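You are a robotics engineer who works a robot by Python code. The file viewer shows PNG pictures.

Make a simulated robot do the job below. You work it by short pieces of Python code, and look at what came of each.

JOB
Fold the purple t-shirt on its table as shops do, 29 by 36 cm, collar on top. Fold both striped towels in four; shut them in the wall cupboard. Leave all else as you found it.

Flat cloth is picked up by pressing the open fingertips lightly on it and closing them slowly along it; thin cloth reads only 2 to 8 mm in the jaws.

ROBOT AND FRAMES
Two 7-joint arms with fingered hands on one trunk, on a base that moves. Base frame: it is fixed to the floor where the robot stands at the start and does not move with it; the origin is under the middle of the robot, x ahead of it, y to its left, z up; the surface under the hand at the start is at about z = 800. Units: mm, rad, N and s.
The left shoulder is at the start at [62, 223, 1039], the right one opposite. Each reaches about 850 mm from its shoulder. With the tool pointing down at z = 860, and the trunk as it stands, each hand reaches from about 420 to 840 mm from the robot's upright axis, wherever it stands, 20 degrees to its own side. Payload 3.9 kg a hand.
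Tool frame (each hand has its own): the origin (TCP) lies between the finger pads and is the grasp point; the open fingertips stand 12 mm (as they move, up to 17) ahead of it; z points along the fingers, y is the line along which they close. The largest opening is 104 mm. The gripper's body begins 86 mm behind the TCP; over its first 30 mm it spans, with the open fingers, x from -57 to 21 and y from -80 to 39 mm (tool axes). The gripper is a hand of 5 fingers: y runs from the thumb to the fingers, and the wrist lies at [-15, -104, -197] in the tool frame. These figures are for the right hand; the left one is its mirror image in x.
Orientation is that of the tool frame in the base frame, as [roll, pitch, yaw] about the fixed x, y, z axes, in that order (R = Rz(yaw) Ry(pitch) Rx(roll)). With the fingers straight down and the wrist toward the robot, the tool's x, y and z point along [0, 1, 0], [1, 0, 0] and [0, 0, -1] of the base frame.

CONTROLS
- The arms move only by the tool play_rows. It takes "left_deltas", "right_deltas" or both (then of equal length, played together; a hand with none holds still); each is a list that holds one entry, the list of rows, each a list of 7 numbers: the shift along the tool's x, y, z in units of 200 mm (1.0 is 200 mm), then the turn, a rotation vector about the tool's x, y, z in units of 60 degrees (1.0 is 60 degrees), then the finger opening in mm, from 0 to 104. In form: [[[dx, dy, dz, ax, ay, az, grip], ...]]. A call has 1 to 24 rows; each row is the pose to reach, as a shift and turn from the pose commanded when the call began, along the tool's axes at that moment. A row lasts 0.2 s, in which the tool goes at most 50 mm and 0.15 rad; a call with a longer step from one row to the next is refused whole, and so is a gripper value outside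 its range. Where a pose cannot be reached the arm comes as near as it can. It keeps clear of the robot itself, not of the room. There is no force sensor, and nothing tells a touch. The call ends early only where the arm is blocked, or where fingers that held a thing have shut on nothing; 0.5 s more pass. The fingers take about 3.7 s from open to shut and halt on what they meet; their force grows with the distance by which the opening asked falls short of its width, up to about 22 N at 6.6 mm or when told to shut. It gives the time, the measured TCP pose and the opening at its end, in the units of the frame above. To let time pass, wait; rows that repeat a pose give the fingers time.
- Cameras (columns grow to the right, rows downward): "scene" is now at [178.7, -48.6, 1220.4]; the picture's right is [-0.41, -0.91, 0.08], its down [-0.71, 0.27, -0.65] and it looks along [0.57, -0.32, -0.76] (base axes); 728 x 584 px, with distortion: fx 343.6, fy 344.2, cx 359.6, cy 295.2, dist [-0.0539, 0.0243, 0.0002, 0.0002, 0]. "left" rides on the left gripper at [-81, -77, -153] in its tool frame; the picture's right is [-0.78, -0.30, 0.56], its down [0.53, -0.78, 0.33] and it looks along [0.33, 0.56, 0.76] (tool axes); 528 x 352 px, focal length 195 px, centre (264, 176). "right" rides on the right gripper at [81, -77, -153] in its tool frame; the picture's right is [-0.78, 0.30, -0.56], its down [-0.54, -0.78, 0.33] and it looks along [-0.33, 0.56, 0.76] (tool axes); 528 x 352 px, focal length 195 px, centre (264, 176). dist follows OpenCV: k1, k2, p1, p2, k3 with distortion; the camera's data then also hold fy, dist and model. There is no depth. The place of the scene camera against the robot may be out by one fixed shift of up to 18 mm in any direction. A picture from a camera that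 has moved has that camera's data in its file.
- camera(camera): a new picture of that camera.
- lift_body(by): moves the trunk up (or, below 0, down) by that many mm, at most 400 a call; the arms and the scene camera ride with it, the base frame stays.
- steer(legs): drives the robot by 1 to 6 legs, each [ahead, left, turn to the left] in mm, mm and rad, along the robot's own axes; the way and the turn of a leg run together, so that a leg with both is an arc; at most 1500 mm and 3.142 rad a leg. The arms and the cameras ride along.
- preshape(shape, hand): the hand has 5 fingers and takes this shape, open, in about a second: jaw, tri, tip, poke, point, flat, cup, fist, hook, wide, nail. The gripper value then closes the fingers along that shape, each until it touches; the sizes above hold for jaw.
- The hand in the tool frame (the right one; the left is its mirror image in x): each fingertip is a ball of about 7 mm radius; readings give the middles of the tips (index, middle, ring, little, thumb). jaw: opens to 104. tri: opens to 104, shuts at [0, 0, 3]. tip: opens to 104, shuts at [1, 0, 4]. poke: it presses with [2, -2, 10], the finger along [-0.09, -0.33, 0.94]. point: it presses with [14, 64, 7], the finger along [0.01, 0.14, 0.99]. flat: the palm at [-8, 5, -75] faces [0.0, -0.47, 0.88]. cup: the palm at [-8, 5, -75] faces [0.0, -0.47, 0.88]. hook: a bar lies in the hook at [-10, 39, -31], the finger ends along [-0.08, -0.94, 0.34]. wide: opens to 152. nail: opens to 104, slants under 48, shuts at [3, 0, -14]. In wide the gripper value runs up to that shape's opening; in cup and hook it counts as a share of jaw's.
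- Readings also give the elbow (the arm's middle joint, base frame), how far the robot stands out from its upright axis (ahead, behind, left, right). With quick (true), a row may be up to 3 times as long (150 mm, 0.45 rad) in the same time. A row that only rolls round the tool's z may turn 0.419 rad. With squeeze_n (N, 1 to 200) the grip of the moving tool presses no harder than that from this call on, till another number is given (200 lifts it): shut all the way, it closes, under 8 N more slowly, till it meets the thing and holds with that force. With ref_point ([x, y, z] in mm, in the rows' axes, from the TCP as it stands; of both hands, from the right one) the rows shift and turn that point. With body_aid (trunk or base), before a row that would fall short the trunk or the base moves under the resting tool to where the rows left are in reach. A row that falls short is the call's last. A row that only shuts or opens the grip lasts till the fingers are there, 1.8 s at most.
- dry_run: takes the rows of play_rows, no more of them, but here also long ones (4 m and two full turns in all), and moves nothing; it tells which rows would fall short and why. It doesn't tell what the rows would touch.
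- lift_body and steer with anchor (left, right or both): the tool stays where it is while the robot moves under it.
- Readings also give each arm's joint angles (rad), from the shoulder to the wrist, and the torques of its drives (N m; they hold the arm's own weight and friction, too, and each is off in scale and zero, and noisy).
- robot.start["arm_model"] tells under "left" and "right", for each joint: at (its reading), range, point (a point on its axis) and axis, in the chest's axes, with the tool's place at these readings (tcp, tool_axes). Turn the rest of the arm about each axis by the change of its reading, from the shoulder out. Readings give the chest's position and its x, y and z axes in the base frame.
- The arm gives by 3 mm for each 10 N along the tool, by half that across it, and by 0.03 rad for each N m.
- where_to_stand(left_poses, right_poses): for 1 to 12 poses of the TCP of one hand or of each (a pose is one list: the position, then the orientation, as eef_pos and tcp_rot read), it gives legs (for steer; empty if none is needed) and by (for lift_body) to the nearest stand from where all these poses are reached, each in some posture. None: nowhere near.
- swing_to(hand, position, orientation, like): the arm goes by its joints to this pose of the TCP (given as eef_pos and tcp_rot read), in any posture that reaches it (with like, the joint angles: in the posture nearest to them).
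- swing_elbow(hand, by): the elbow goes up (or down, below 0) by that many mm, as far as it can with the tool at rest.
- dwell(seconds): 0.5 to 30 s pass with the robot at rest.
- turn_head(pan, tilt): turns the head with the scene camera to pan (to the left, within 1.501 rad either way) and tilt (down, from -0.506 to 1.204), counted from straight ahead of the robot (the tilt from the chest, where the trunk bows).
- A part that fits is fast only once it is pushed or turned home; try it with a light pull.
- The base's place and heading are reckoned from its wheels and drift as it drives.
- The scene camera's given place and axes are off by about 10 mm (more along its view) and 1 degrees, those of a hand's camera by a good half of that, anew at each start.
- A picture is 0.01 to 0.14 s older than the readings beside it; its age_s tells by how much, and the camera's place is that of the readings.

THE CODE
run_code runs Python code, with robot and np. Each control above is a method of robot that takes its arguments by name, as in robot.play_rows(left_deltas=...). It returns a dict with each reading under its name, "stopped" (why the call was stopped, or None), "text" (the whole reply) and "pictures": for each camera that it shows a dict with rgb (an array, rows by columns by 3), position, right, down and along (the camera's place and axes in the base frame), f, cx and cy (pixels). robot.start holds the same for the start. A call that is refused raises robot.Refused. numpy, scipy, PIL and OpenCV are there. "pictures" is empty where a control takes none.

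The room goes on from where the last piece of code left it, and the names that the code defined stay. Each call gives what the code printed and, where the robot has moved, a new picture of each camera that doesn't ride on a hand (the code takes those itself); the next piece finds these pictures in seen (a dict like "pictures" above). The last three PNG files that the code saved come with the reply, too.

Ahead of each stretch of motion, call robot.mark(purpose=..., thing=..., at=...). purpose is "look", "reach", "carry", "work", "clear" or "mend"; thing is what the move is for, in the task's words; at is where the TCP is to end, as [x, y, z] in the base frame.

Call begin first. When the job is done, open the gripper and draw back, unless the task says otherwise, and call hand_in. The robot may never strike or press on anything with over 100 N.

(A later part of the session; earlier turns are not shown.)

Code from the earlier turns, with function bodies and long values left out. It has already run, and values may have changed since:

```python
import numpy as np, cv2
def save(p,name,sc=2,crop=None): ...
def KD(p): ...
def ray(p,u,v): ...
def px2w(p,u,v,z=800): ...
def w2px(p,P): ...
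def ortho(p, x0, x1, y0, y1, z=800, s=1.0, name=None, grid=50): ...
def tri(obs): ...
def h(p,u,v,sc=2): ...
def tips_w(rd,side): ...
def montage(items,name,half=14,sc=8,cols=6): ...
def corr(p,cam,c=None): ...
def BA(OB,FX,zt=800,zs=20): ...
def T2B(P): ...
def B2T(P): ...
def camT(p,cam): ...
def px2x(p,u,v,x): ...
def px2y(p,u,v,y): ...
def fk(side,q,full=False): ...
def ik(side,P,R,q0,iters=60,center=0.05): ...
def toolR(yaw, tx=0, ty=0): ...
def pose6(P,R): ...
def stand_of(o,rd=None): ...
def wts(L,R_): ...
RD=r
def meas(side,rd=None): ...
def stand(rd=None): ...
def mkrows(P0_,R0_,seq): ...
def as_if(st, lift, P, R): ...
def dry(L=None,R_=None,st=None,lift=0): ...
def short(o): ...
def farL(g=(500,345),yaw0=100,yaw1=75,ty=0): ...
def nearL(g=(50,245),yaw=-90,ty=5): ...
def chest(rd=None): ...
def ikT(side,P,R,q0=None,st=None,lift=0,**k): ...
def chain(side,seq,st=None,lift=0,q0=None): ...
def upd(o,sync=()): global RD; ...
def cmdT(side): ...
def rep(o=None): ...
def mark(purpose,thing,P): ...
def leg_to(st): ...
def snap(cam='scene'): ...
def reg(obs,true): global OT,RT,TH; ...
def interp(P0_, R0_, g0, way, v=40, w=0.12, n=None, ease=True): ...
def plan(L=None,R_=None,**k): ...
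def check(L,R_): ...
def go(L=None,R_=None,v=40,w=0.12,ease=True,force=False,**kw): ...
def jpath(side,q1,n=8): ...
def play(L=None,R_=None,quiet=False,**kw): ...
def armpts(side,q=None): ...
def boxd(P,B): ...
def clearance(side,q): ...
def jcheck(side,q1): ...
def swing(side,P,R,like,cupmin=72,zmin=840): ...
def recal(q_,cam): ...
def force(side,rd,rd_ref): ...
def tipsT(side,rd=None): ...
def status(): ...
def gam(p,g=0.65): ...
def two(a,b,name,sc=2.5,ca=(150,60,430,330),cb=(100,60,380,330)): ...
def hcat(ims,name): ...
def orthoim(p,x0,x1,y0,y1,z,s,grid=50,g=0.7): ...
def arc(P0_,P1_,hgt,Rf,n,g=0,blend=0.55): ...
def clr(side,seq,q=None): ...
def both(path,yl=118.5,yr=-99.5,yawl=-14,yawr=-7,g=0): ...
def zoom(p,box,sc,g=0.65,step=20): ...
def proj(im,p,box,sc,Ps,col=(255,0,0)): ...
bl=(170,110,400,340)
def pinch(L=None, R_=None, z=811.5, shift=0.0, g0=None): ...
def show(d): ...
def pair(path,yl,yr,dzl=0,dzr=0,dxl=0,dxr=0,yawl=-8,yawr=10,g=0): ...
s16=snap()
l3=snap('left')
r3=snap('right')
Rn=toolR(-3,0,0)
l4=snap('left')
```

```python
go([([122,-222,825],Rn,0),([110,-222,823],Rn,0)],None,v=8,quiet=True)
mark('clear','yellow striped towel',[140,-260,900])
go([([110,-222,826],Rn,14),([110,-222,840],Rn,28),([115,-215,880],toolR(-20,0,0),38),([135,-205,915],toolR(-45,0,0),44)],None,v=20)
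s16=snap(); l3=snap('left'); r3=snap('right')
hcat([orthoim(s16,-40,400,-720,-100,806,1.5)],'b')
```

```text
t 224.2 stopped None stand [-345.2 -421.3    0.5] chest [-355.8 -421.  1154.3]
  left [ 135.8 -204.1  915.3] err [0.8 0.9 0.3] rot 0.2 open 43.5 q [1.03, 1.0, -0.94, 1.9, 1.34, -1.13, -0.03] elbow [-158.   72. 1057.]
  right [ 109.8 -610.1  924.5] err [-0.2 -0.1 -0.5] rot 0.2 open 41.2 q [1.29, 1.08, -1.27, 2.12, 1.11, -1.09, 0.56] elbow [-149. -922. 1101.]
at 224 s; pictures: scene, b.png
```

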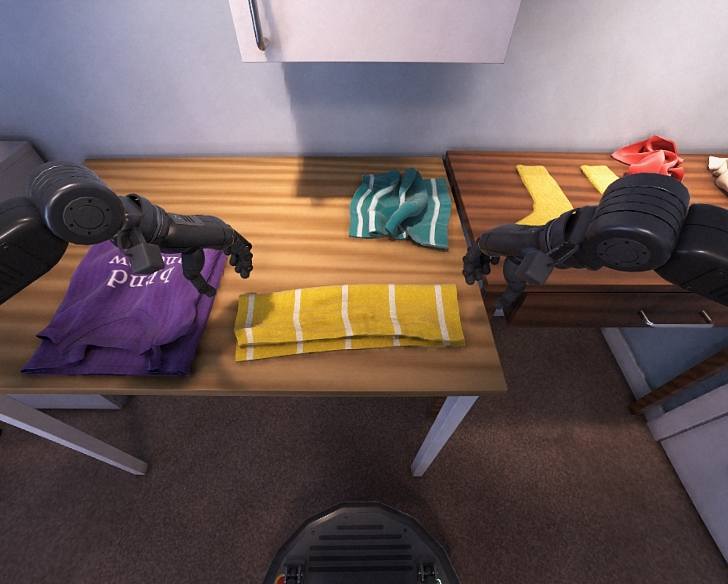

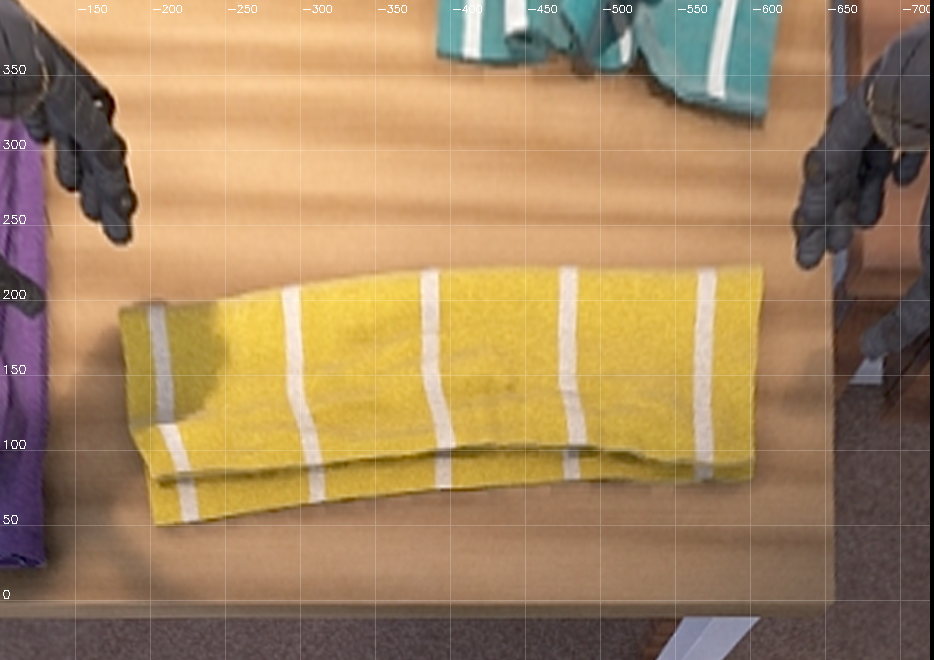

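```python
mark('mend','yellow striped towel, match the edges',[94,-240,823])
Rn=toolR(6,0,0)
go([([116,-232,860],toolR(-5,0,0),42),([113,-236,819.5],Rn,42)],None,v=22,quiet=True)
play([([113,-236,819.5],Rn,g) for g in [37,32,27,22,17,12,7,2,0,0,0]],None)
if 3<RD['left_opening']<9.5:
    go([([130,-234,845],Rn,0),([160,-230,880],Rn,0),([180,-227,907],Rn,0)],None,v=16,quiet=True)
s16=snap(); l4=snap('left'); r4=snap('right'); hcat([orthoim(s16,-40,400,-720,-100,806,1.3)],'b'); save(np.hstack([gam(l4,0.9),gam(r4,0.9)]),'a',sc=1.4); print(RD['left_opening'])
```

```text
t 230.1 stopped None stand [-345.2 -421.3    0.5] chest [-355.9 -421.5 1153.8]
  left [ 113.5 -235.4  819.4] err [ 0.5  0.6 -0.1] rot 0.2 open 5.1 q [0.82, 0.8, -1.06, 2.08, 0.45, -1.46, 1.18] elbow [-148.   28.  985.]
  right [ 109.7 -610.4  924.6] err [-0.3 -0.4 -0.4] rot 0.3 open 41.2 q [1.29, 1.08, -1.27, 2.12, 1.11, -1.09, 0.56] elbow [-149. -922. 1101.]
5.1
at 232 s; pictures: scene, b.png, a.png
```

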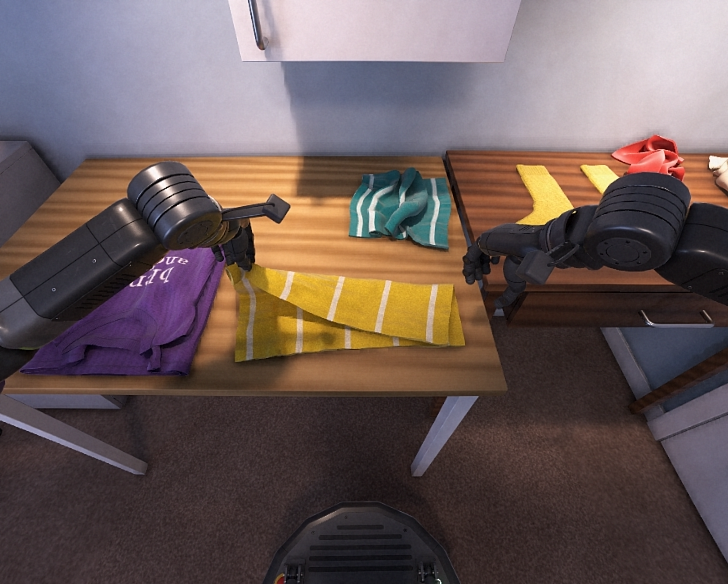

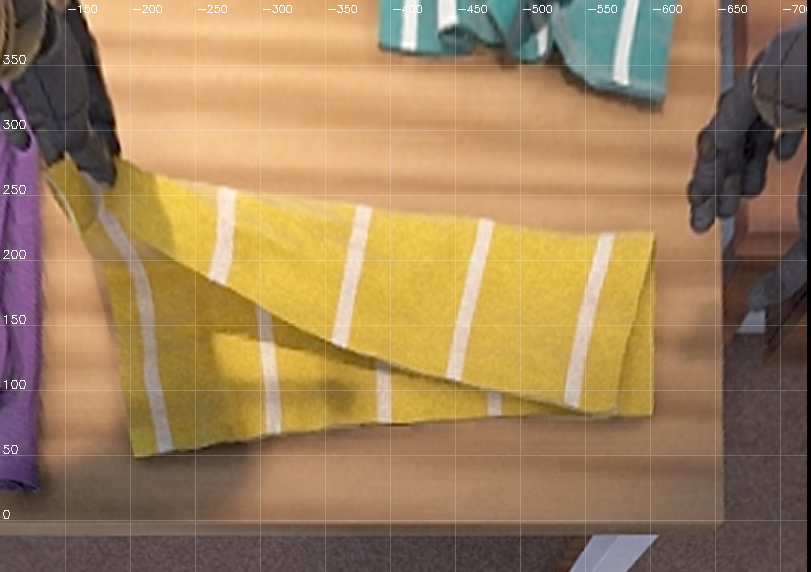

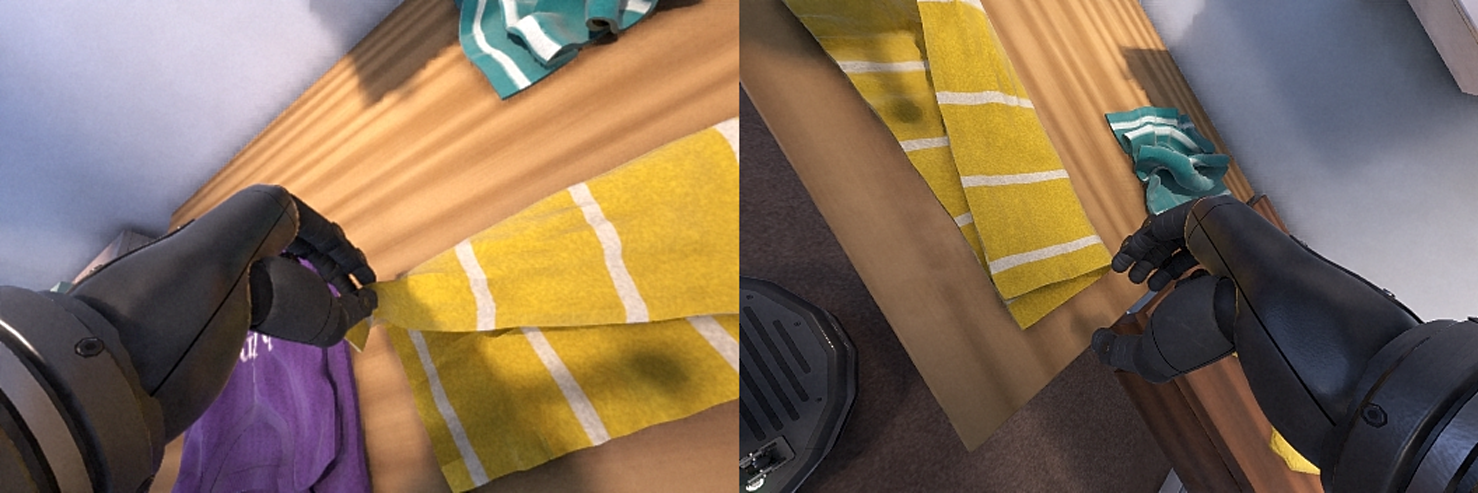

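```python
e_=show({'s2':[(s16,282,299),h(l4,487,331,1.4)],'s3':[(s16,330.5,319),h(r4,936-739,98,1.4),h(l4,637,323,1.4)],'s4':[(s16,377.5,333),h(r4,962-739,181,1.4)],'s5':[(s16,429,343),h(r4,990-739,270,1.4)],'c':[(s16,448,346),h(r4,1002-739,300,1.4)],'low':[(s16,465,346),h(r4,1024-739,329,1.4)]})
hcat([zoom(s16,(260,270,480,370),5,g=0.9)],'a')
```

```text
s2 [ 140.5 -285.3  861.7] [3.1 3.1]
s3 [ 121.5 -365.5  829.3] [0.8 1.  1.8]
s4 [ 102.6 -447.6  815.3] [1.9 1.9]
s5 [  82.9 -537.2  811.8] [0.8 0.8]
c [  76.4 -568.2  814. ] [1.8 1.8]
low [  84.5 -603.4  798.5] [1.3 1.3]
at 232 s; pictures: a.png
```

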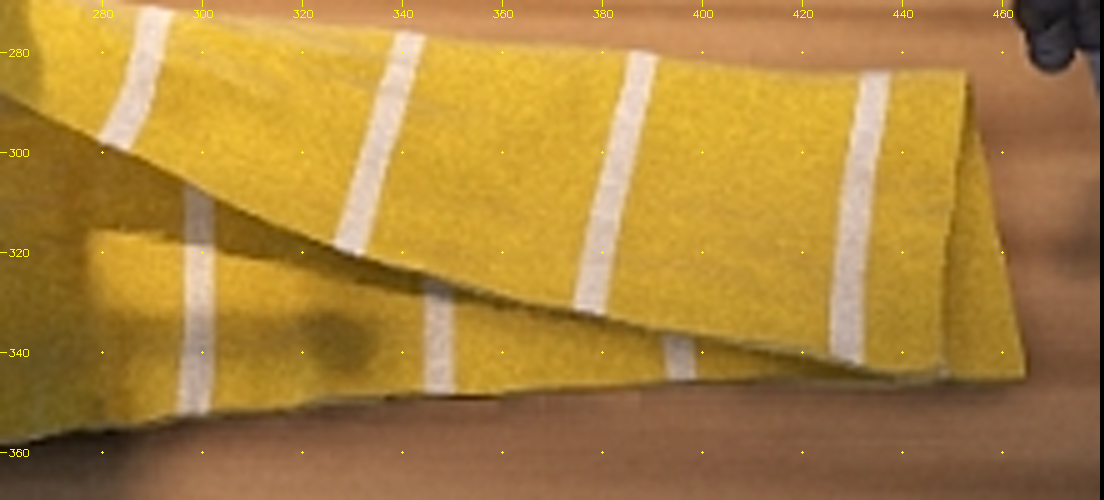

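```python
mark('mend','yellow striped towel, take the top layer by its right corner',[114,-535,833])
Rt_=toolR(-5,0,-42)
def tcp_from_thumb(Pt,R,g): return np.array(Pt,float)+R[:,1]*(g/2+7)-R[:,2]*2.5
w1=[([105,-470,895],toolR(10,0,-22),34),(tcp_from_thumb([92,-358,826],Rt_,30),Rt_,30),(tcp_from_thumb([112,-352,815],Rt_,30),Rt_,30),(tcp_from_thumb([137,-352,814.5],Rt_,30),Rt_,30)]
a,b=plan(None,w1,v=22); print(check(a,b)); print([armpts('right',ikT('right',*w[:2])[0])[:2] for w in w1[-1:]])
if go(None,w1,v=22):
    print(tipsT('right')); r4=snap('right'); save(gam(r4,0.9),'a',sc=2)
```

```text
(True, 'every row is in reach')
[(array([-161.7, -641.2,  862.1]), array([ -58.7, -359.8,  907.1]))]
t 236.4 stopped None stand [-345.2 -421.3    0.5] chest [-355.  -419.7 1153.2]
  left [ 180.1 -224.9  906.2] err [ 0.1  2.1 -0.8] rot 0.3 open 5.1 q [1.05, 0.74, -0.98, 1.92, 0.66, -1.54, 1.02] elbow [-102.   12. 1023.]
  right [ 151.6 -353.4  830. ] err [-0.   0.5 -1. ] rot 0.2 open 30.8 q [0.92, 0.12, -1.63, 1.67, -0.51, -1.64, 1.7] elbow [ -65. -662.  939.]
[[ 171.3 -349.3  841. ]
 [ 170.4 -365.4  841. ]
 [ 167.  -382.4  843.4]
 [ 159.5 -398.6  854.1]
 [ 136.1 -351.6  811.8]]
at 236 s; pictures: scene, a.png
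```

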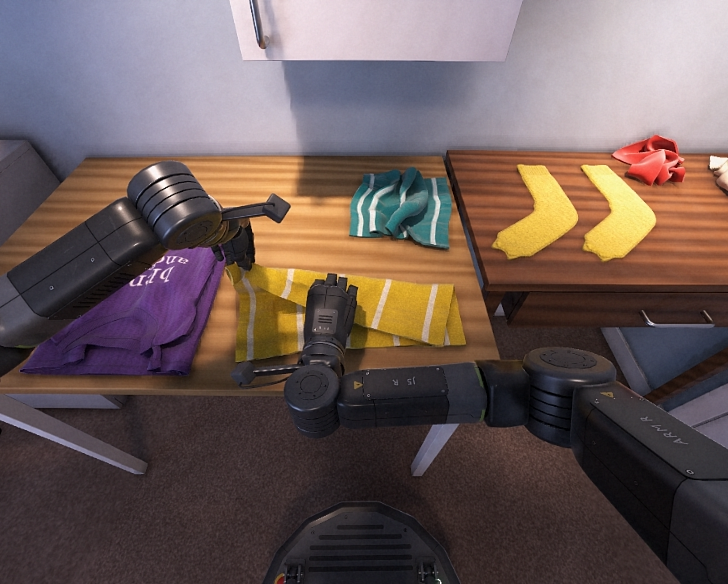

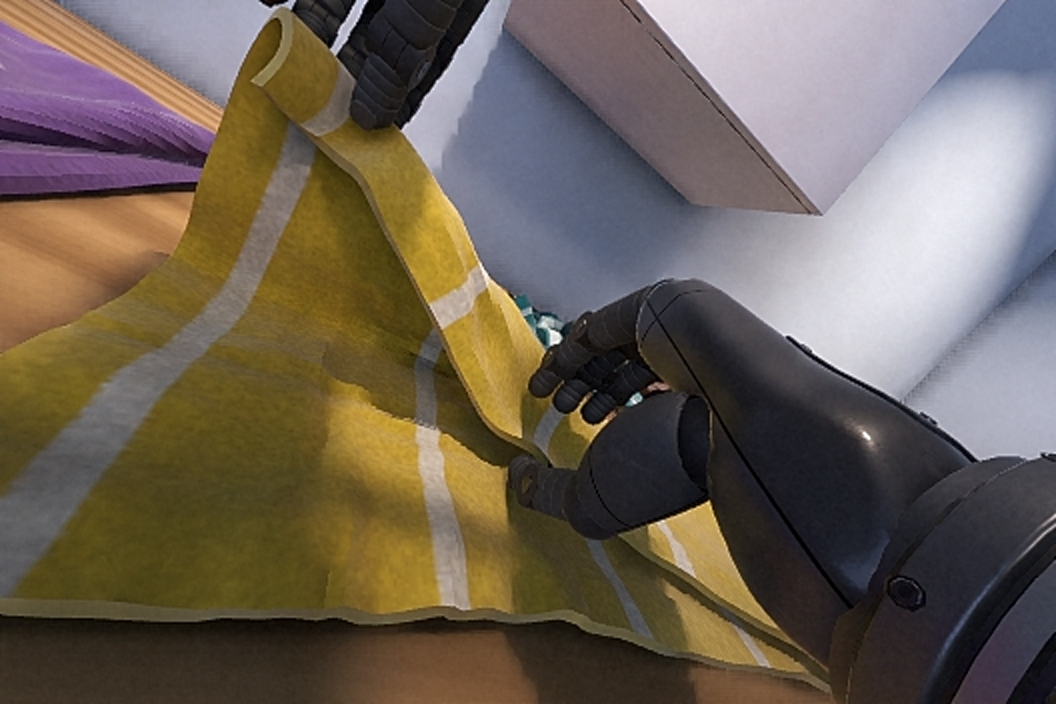

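```python
w2=[(tcp_from_thumb(P,Rt_,30),Rt_,30) for P in ([147,-355,816.5],[141,-400,821],[128,-450,822],[118,-495,822])]
go(None,w2,v=14); print(tipsT('right')[4]); r4=snap('right'); save(gam(r4,0.9),'a',sc=2)
```

```text
t 240.2 stopped None stand [-345.2 -421.3    0.5] chest [-355.4 -420.7 1153.6]
  left [ 180.2 -225.5  906.2] err [ 0.2  1.5 -0.8] rot 0.2 open 5.1 q [1.05, 0.74, -0.98, 1.92, 0.66, -1.54, 1.02] elbow [-102.   12. 1023.]
  right [ 132.8 -496.6  838.3] err [ 0.2  0.3 -0.2] rot 0.2 open 30.8 q [0.92, 0.57, -1.66, 2.05, -0.55, -1.59, 1.75] elbow [ -97. -802.  965.]
[ 117.3 -494.8  820.1]
at 240 s; pictures: scene, a.png
```

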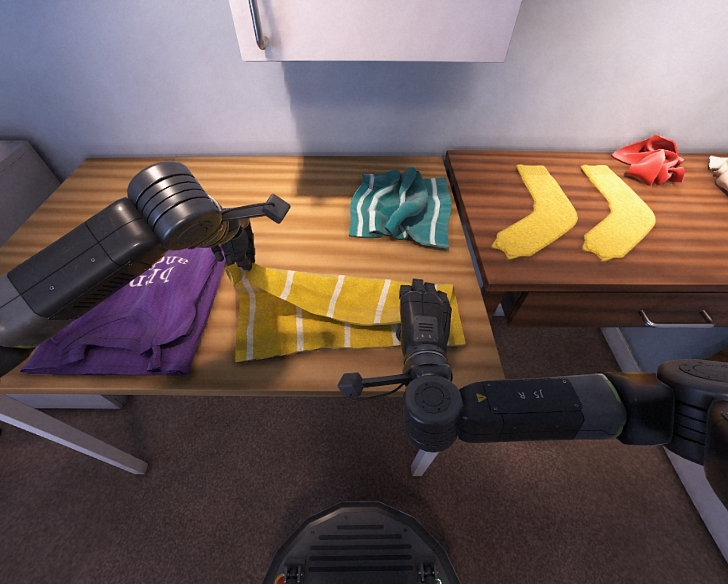

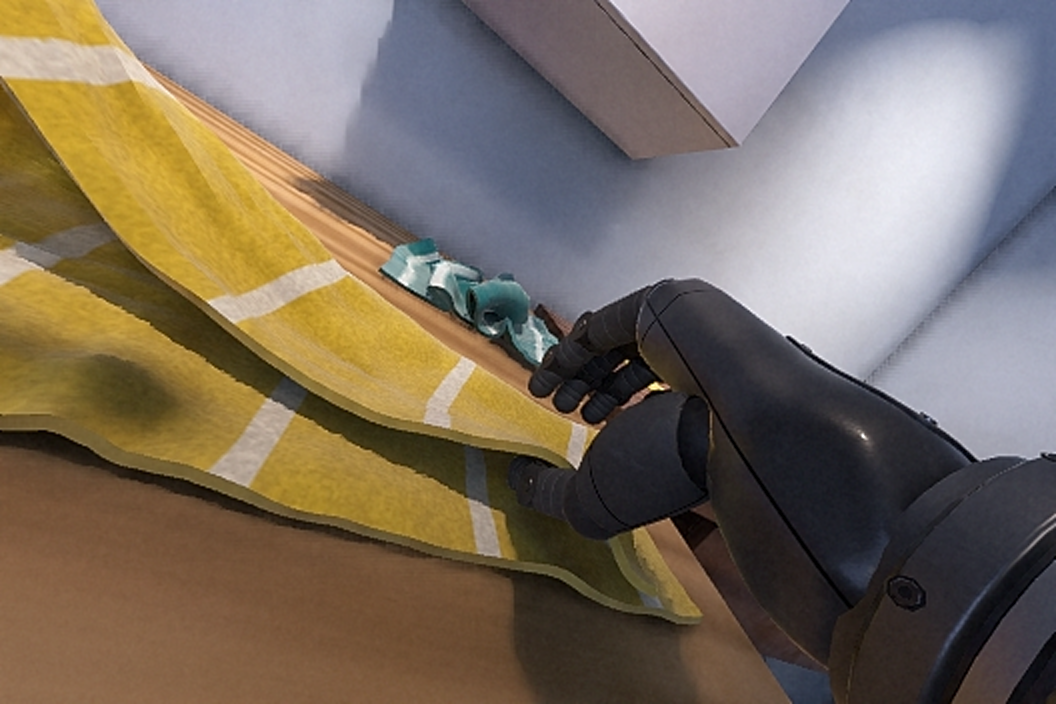

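```python
go(None,[(tcp_from_thumb([116,-533,822],Rt_,30),Rt_,30)],v=14,quiet=True)
P=cmdT('right')[0]
play(None,[(P-Rt_[:,1]*(30-max(g,4))/2*0.7,Rt_,g) for g in [25,20,15,10,5,0,0,0,0]])
r4=snap('right'); save(gam(r4,0.9),'a',sc=2); s16=snap()
```

```text
t 244.5 stopped None stand [-345.2 -421.3    0.5] chest [-355.4 -420.9 1153.2]
  left [ 180.1 -225.6  906.2] err [ 0.1  1.4 -0.8] rot 0.2 open 5.1 q [1.05, 0.74, -0.98, 1.92, 0.66, -1.54, 1.02] elbow [-102.   12. 1023.]
  right [ 124.6 -534.2  832.7] err [ 0.7 -0.1  0.2] rot 0.2 open 0.0 q [0.91, 0.69, -1.68, 2.1, -0.58, -1.54, 1.8] elbow [-115. -835.  975.]
at 245 s; pictures: scene, a.png
```

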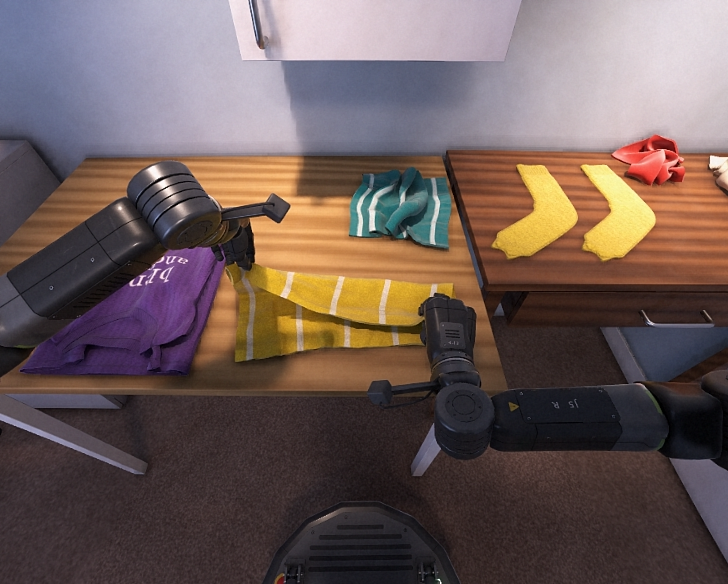

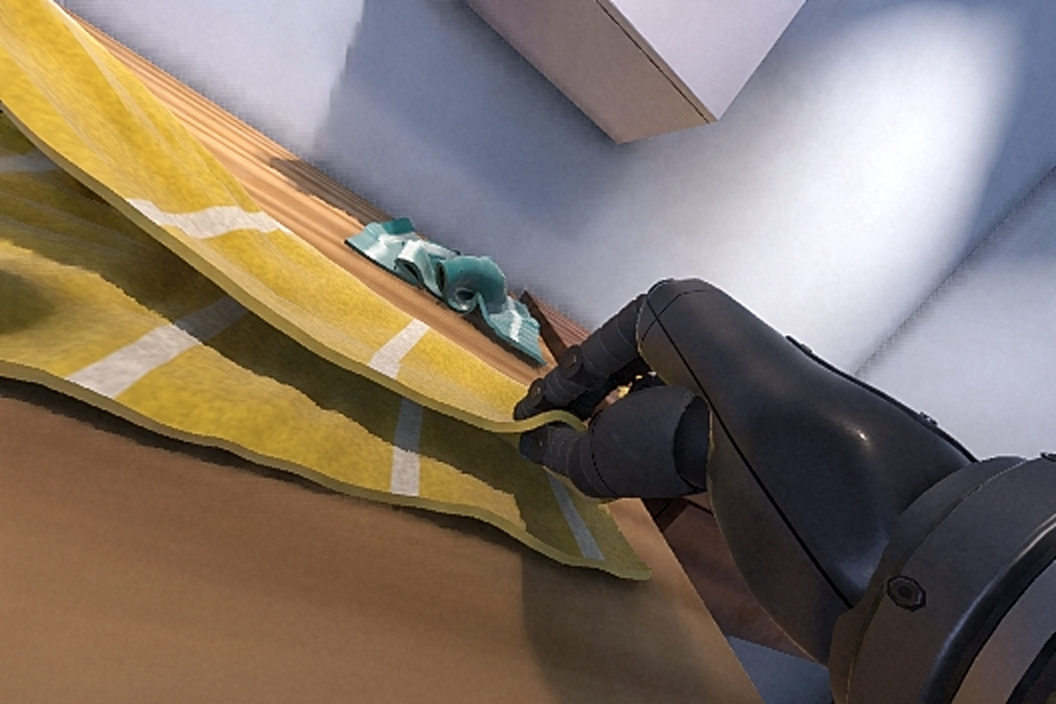

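```python
mark('work','yellow striped towel, first fold',[104,-567,826])
go([([182,-226,906],Rn,0),([150,-226,878],Rn,0),([108,-228,834],toolR(6,0,-6),0)],
   [([150,-548,862],toolR(-3,0,-32),0),([165,-563,884],toolR(0,0,-28),0),([114,-567,838],toolR(0,0,-36),0)],v=16)
s16=snap(); l3=snap('left'); r3=snap('right')
hcat([orthoim(s16,-40,300,-680,-140,806,1.6)],'b'); save(np.hstack([gam(l3,0.9),gam(r3,0.9)]),'a',sc=1.4)
```

```text
t 247.3 stopped None stand [-345.2 -421.3    0.5] chest [-355.8 -421.  1153.1]
  left [ 108.1 -227.1  833.8] err [ 0.1  0.9 -0.2] rot 0.2 open 4.8 q [0.78, 0.86, -1.05, 2.17, 0.35, -1.44, 1.23] elbow [-163.   41.  988.]
  right [ 113.5 -566.7  838.9] err [-0.5  0.3  0.9] rot 0.3 open 0.0 q [0.95, 0.85, -1.66, 2.22, -0.45, -1.42, 1.72] elbow [-133. -874. 1005.]
at 247 s; pictures: scene, b.png, a.png
```

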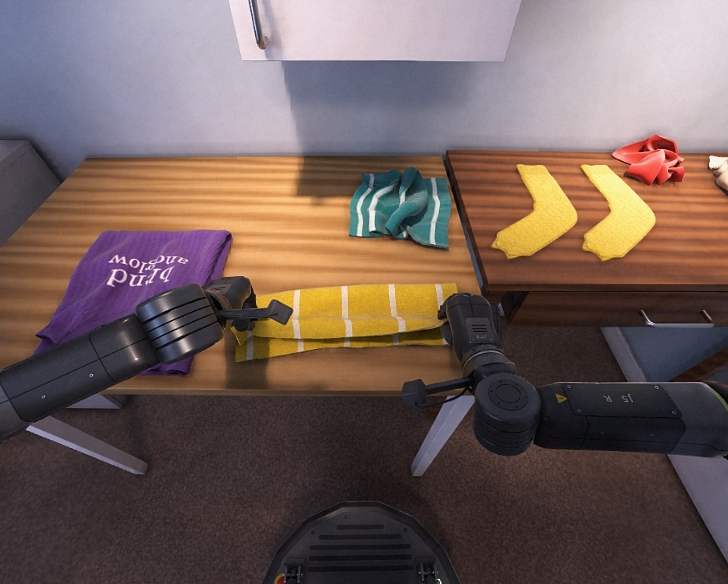

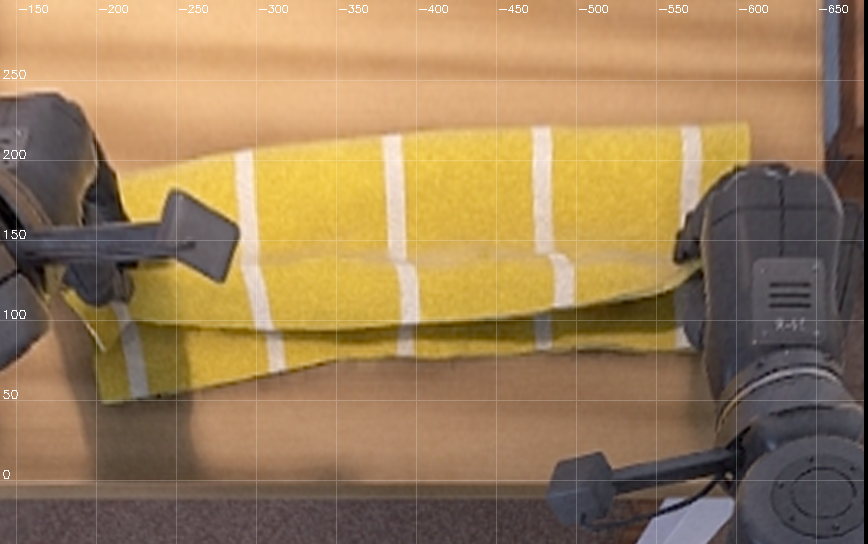

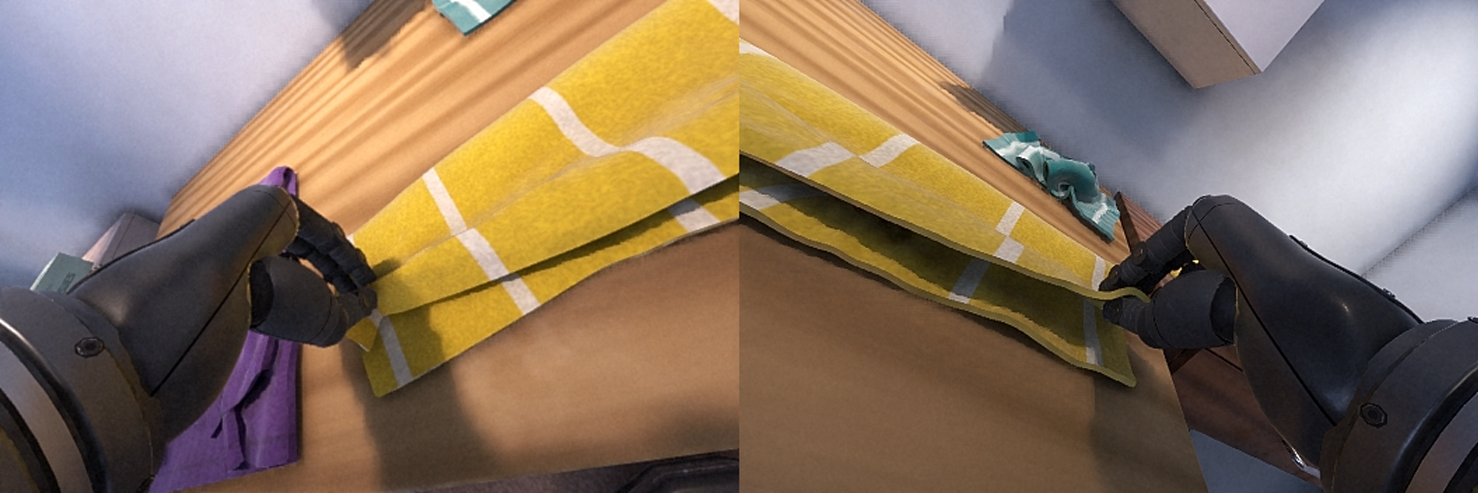

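```python
go([([91,-229,827],toolR(6,0,-6),0)],[([101,-567,829],toolR(0,0,-38),0)],v=9,quiet=True)
mark('clear','yellow striped towel',[120,-600,920])
go([([90,-229,829],toolR(6,0,-6),14),([88,-228,843],toolR(6,0,-6),28),([100,-215,885],toolR(-15,0,-2),38),([130,-205,920],toolR(-40,0,0),44)],
   [([98,-567,831],toolR(0,0,-38),12),([68,-568,835],toolR(2,0,-34),22),([70,-585,885],toolR(15,0,-14),36),([115,-610,925],toolR(32,0,0),44)],v=18)
s16=snap(); l3=snap('left'); r3=snap('right')
hcat([orthoim(s16,-40,300,-680,-140,806,1.6)],'b'); save(np.hstack([gam(l3,0.9),gam(r3,0.9)]),'a',sc=1.4)
```

```text
t 252.4 stopped None stand [-345.2 -421.3    0.5] chest [-355.7 -421.1 1153.5]
  left [ 130.3 -203.5  919.9] err [ 0.3  1.5 -0.1] rot 0.4 open 42.8 q [1.06, 1.03, -0.97, 1.96, 1.27, -1.12, 0.12] elbow [-162.   77. 1064.]
  right [ 115.6 -609.5  925.1] err [0.6 0.5 0.1] rot 0.2 open 42.8 q [1.52, 1.09, -1.54, 2.09, 1.17, -0.96, 0.56] elbow [-144. -924. 1134.]
at 252 s; pictures: scene, b.png, a.png
```

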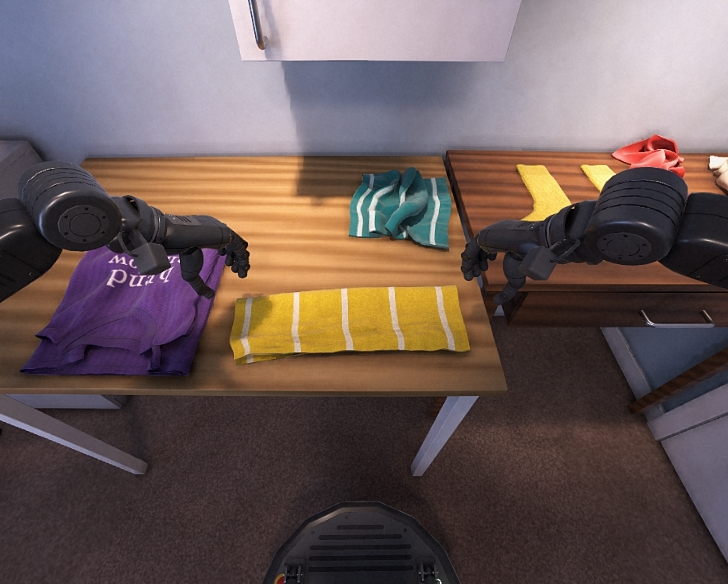

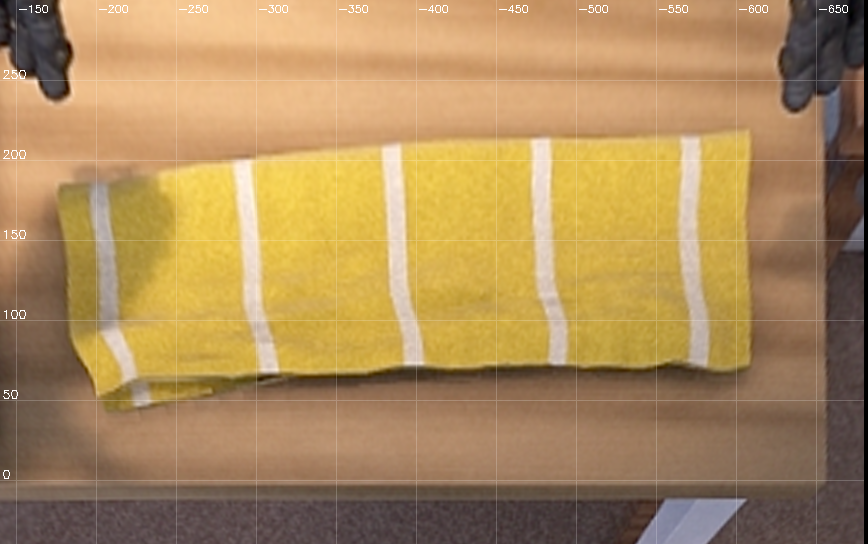

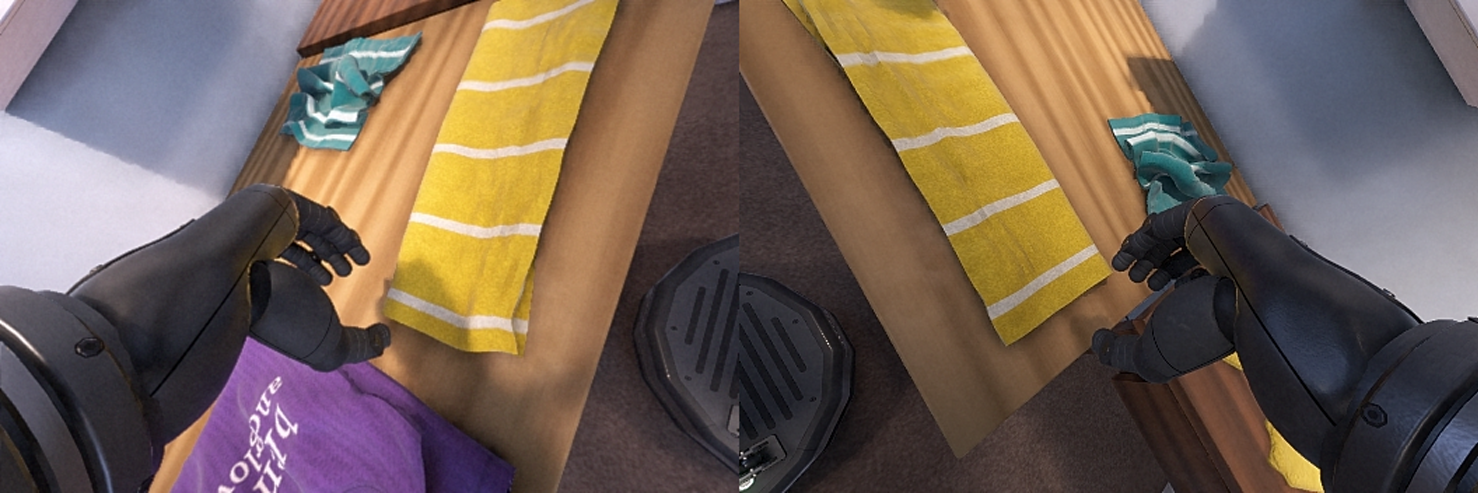

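```python
mark('reach','yellow striped towel, its middle',[138,-394,814])
RM=toolR(93.5,1.5,3)
go([([120,-120,960],toolR(-35,0,0),44)],[([130,-480,890],toolR(70,0,2),54),([138,-394,840],RM,58)],v=32)
r2=snap('right'); s16=snap()
im=orthoim(r2,30,250,-500,-150,808,2.5,grid=20,g=0.9)
for P in tipsT('right'): cv2.circle(im,(int((-150-P[1])*2.5),int((250-P[0])*2.5)),17,(255,0,0),1)
hcat([im],'a'); print(px2w(s16,455,230,830))
```

```text
t 255.6 stopped None stand [-345.2 -421.3    0.5] chest [-355.1 -419.4 1153.7]
  left [ 120.  -118.3  959.6] err [ 0.   1.7 -0.4] rot 0.2 open 42.8 q [1.06, 1.24, -0.87, 1.94, 1.46, -1.13, 0.0] elbow [-212.  108. 1098.]
  right [ 137.6 -393.1  839.8] err [-0.4  0.9 -0.2] rot 0.4 open 56.8 q [1.34, 0.38, -1.5, 1.35, 1.83, -1.0, -0.81] elbow [ -14. -743. 1066.]
[ 355.9 -624.6  830. ]
at 256 s; pictures: scene, a.png
```

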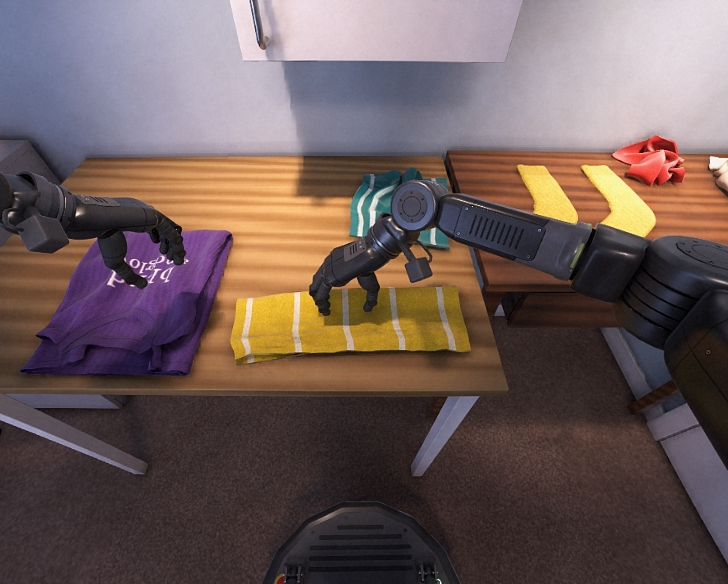

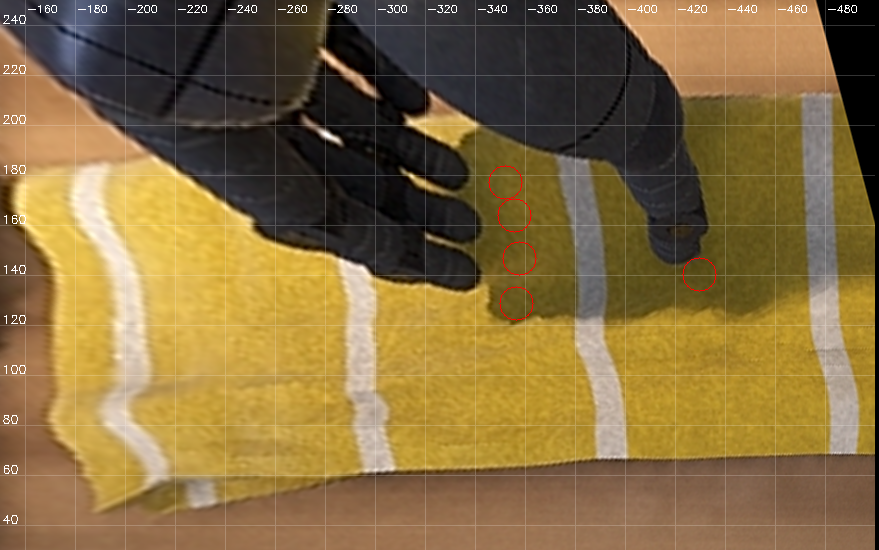

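```python
mark('work','yellow striped towel, second fold',[105,-394,1040])
pinch(None,([138,-394,813.5],RM,58,0.0)); print(tipsT('right')[:,2])
r3=snap('right')
if RD['right_opening']>6:
    go(None,[([138,-394,860],RM,0),([128,-394,950],toolR(92,0,0),0),([105,-394,1035],toolR(90,0,0),0)],v=22)
r4=snap('right'); l4=snap('left'); s16=snap(); save(np.hstack([gam(r3,0.9),gam(l4,0.9)]),'a',sc=1.4)
```

```text
t 260.6 stopped None stand [-345.2 -421.3    0.5] chest [-355.7 -419.3 1153.7]
  left [ 120.  -118.4  959.7] err [-0.   1.6 -0.3] rot 0.2 open 42.8 q [1.06, 1.23, -0.87, 1.93, 1.46, -1.13, 0.0] elbow [-211.  107. 1097.]
  right [ 137.7 -392.   816.4] err [-0.3  2.   2.9] rot 0.4 open 14.5 q [1.3, 0.36, -1.5, 1.31, 1.82, -0.98, -0.85] elbow [ -17. -738. 1052.]
[813.6 813.5 814.6 826.6 818. ]
t 263.7 stopped None stand [-345.2 -421.3    0.5] chest [-355.5 -419.5 1154.2]
  left [ 120.  -118.4  959.6] err [-0.   1.6 -0.4] rot 0.2 open 42.8 q [1.06, 1.24, -0.87, 1.93, 1.46, -1.13, 0.0] elbow [-212.  107. 1098.]
  right [ 105.1 -393.4 1035.2] err [0.1 0.6 0.2] rot 0.5 open 9.0 q [1.69, 0.45, -1.4, 1.61, 1.89, -1.17, -0.42] elbow [ -11. -766. 1175.]
at 264 s; pictures: scene, a.png
```

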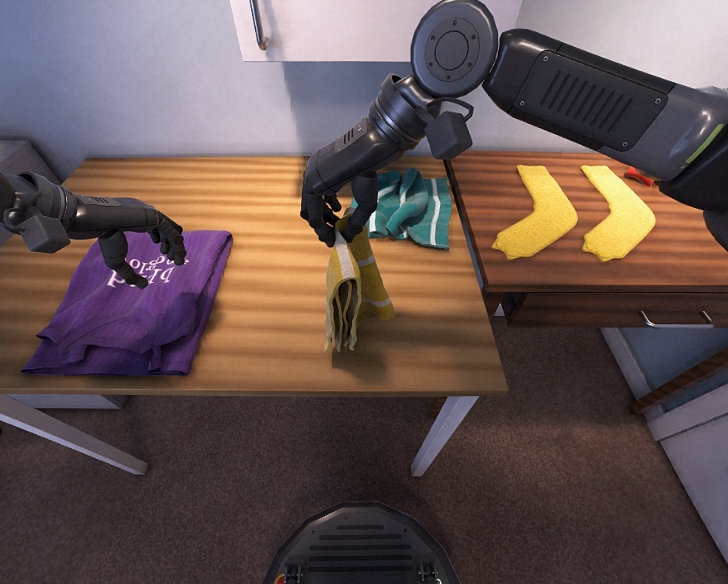

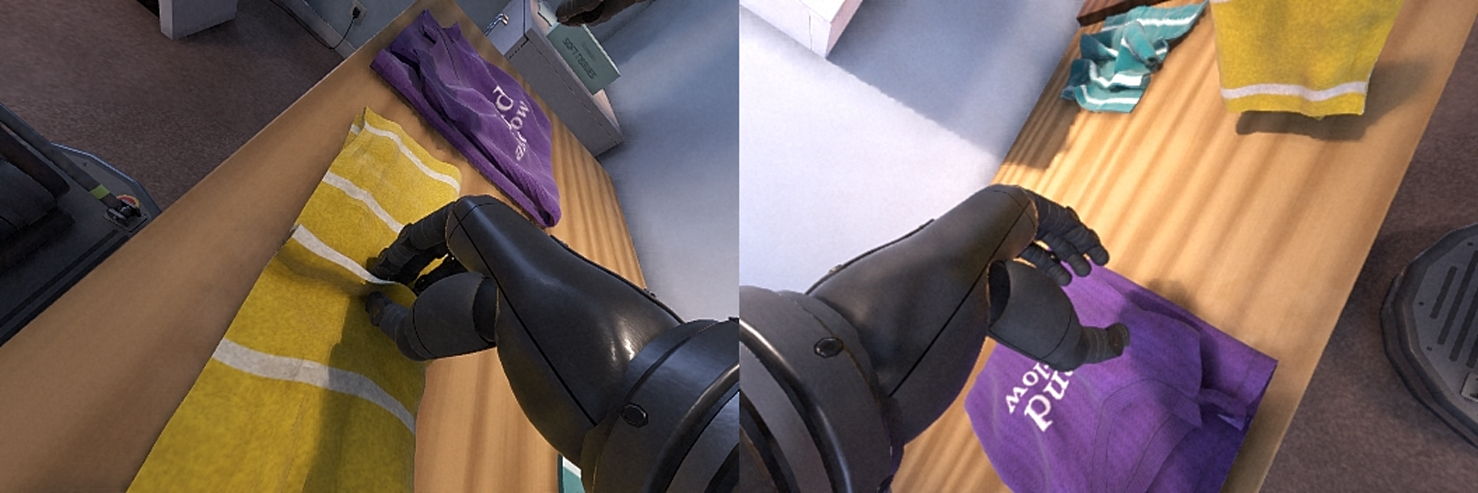

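```python
hcat([zoom(s16,(300,195,420,375),4.5,g=0.75),zoom(r4,(130,100,400,352),3.2,g=0.8)],'a')
print([ (z,px2w(s16,395,318,z).round().tolist()) for z in (815,835,855)])
```

```text
[(815, [133.0, -480.0, 815.0]), (835, [119.0, -477.0, 835.0]), (855, [106.0, -475.0, 855.0])]
at 264 s; pictures: a.png
```

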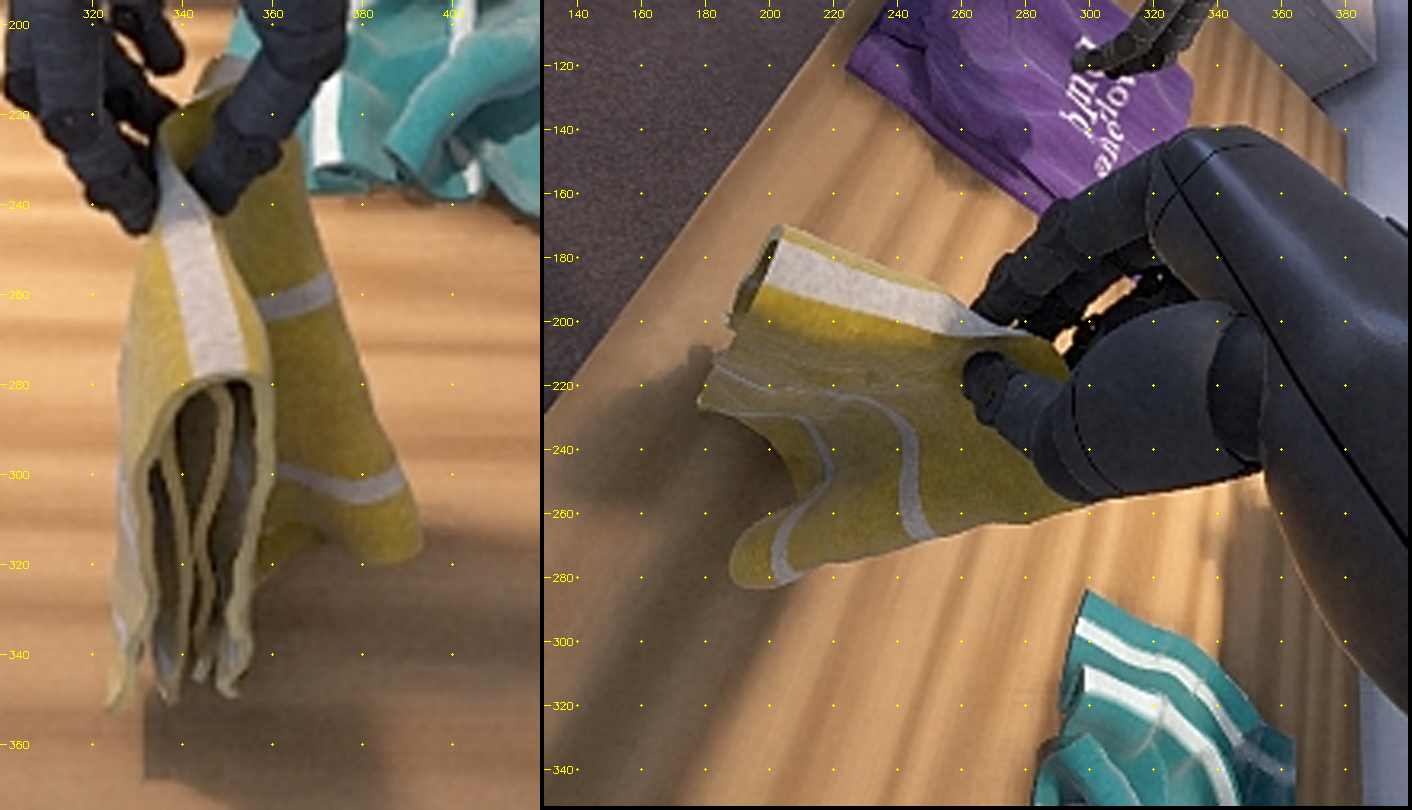

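```python
mark('work','yellow striped towel, lay it down folded in four',[105,-362,832])
go(None,[([105,-520,1042],toolR(90,0,0),0),([105,-612,1036],toolR(90,0,0),0)],v=32,quiet=True)
go(None,[([105,-585,1003],toolR(90,0,0),0),([105,-520,942],toolR(90,-5,0),0),([105,-435,874],toolR(90,-15,0),0),([105,-362,834],toolR(90,-25,0),0)],v=22)
r4=snap('right'); l4=snap('left'); s16=snap(); save(np.hstack([gam(r4,0.9),gam(l4,0.9)]),'a',sc=1.4)
```

```text
t 270.5 stopped None stand [-345.2 -421.3    0.5] chest [-355.2 -419.1 1153.6]
  left [ 120.1 -118.8  959.8] err [ 0.1  1.2 -0.2] rot 0.2 open 42.8 q [1.06, 1.23, -0.87, 1.94, 1.46, -1.14, 0.0] elbow [-211.  107. 1097.]
  right [ 104.8 -361.3  834.2] err [-0.2  0.7  0.2] rot 0.1 open 5.3 q [1.5, 0.1, -1.7, 1.34, 1.54, -1.21, -0.32] elbow [  10. -653. 1109.]
at 270 s; pictures: scene, a.png
```

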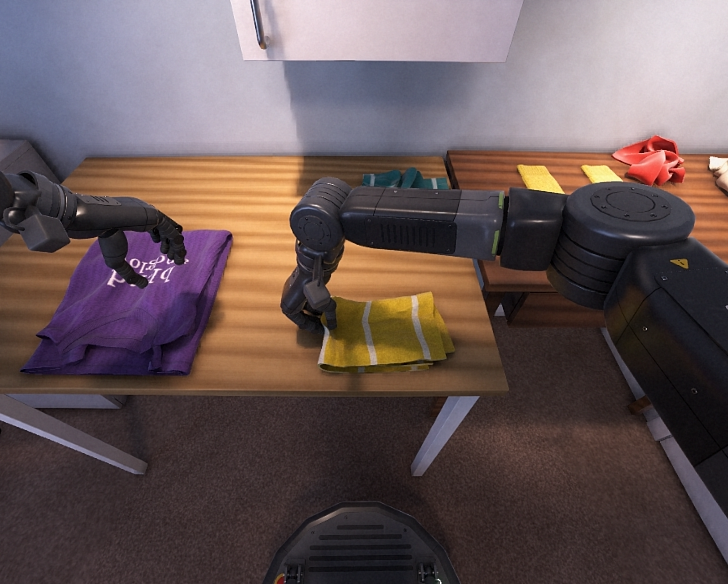

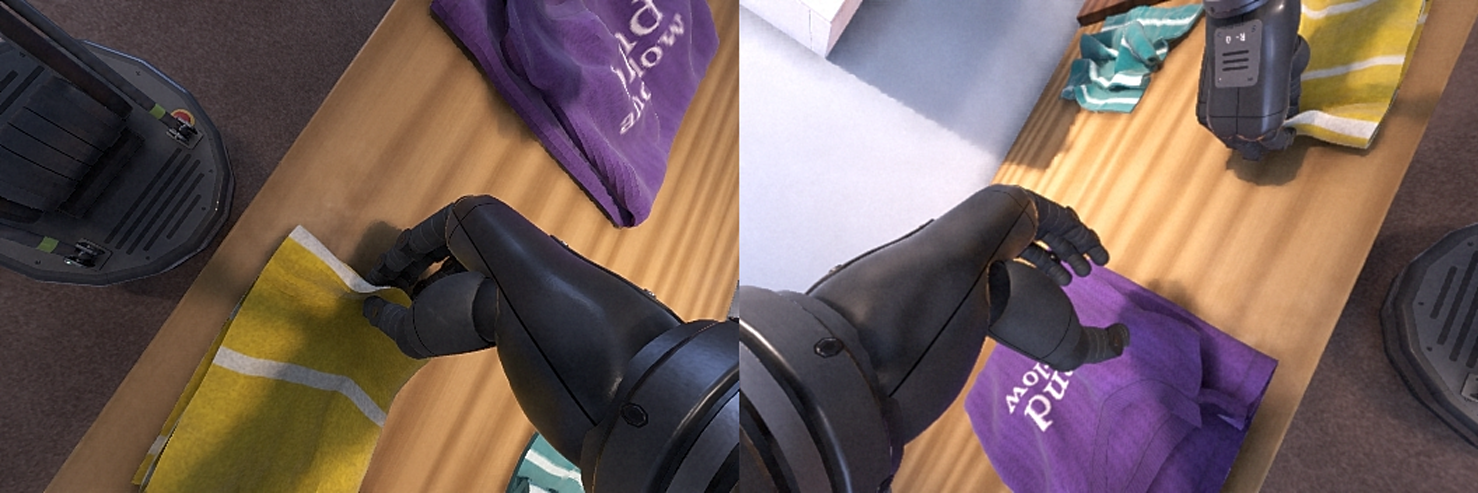

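```python
mark('clear','yellow striped towel',[190,-620,960])
go(None,[([105,-358,828],toolR(90,-25,0),8),([105,-354,832],toolR(90,-22,0),24),([108,-352,865],toolR(88,-12,0),38),([140,-470,935],toolR(60,0,0),42),([185,-630,950],toolR(25,0,0),42)],v=28)
s17=snap(); r4=snap('right'); l4=snap('left')
hcat([orthoim(s17,-20,680,-700,-260,808,1.4),zoom(s17,(305,275,470,390),4.5,g=0.8)],'a'); save(np.hstack([gam(l4,0.9),gam(r4,0.9)]),'b',sc=1.4)
```

```text
t 275.0 stopped None stand [-345.2 -421.3    0.5] chest [-355.6 -420.8 1153.5]
  left [ 120.1 -119.3  959.9] err [ 0.1  0.7 -0.1] rot 0.2 open 42.8 q [1.06, 1.24, -0.87, 1.93, 1.46, -1.13, 0.0] elbow [-212.  107. 1097.]
  right [ 184.9 -629.7  949.9] err [-0.1  0.3 -0.1] rot 0.3 open 41.2 q [1.57, 0.99, -1.51, 1.84, 1.25, -1.01, 0.51] elbow [-116. -905. 1142.]
at 275 s; pictures: scene, a.png, b.png
```

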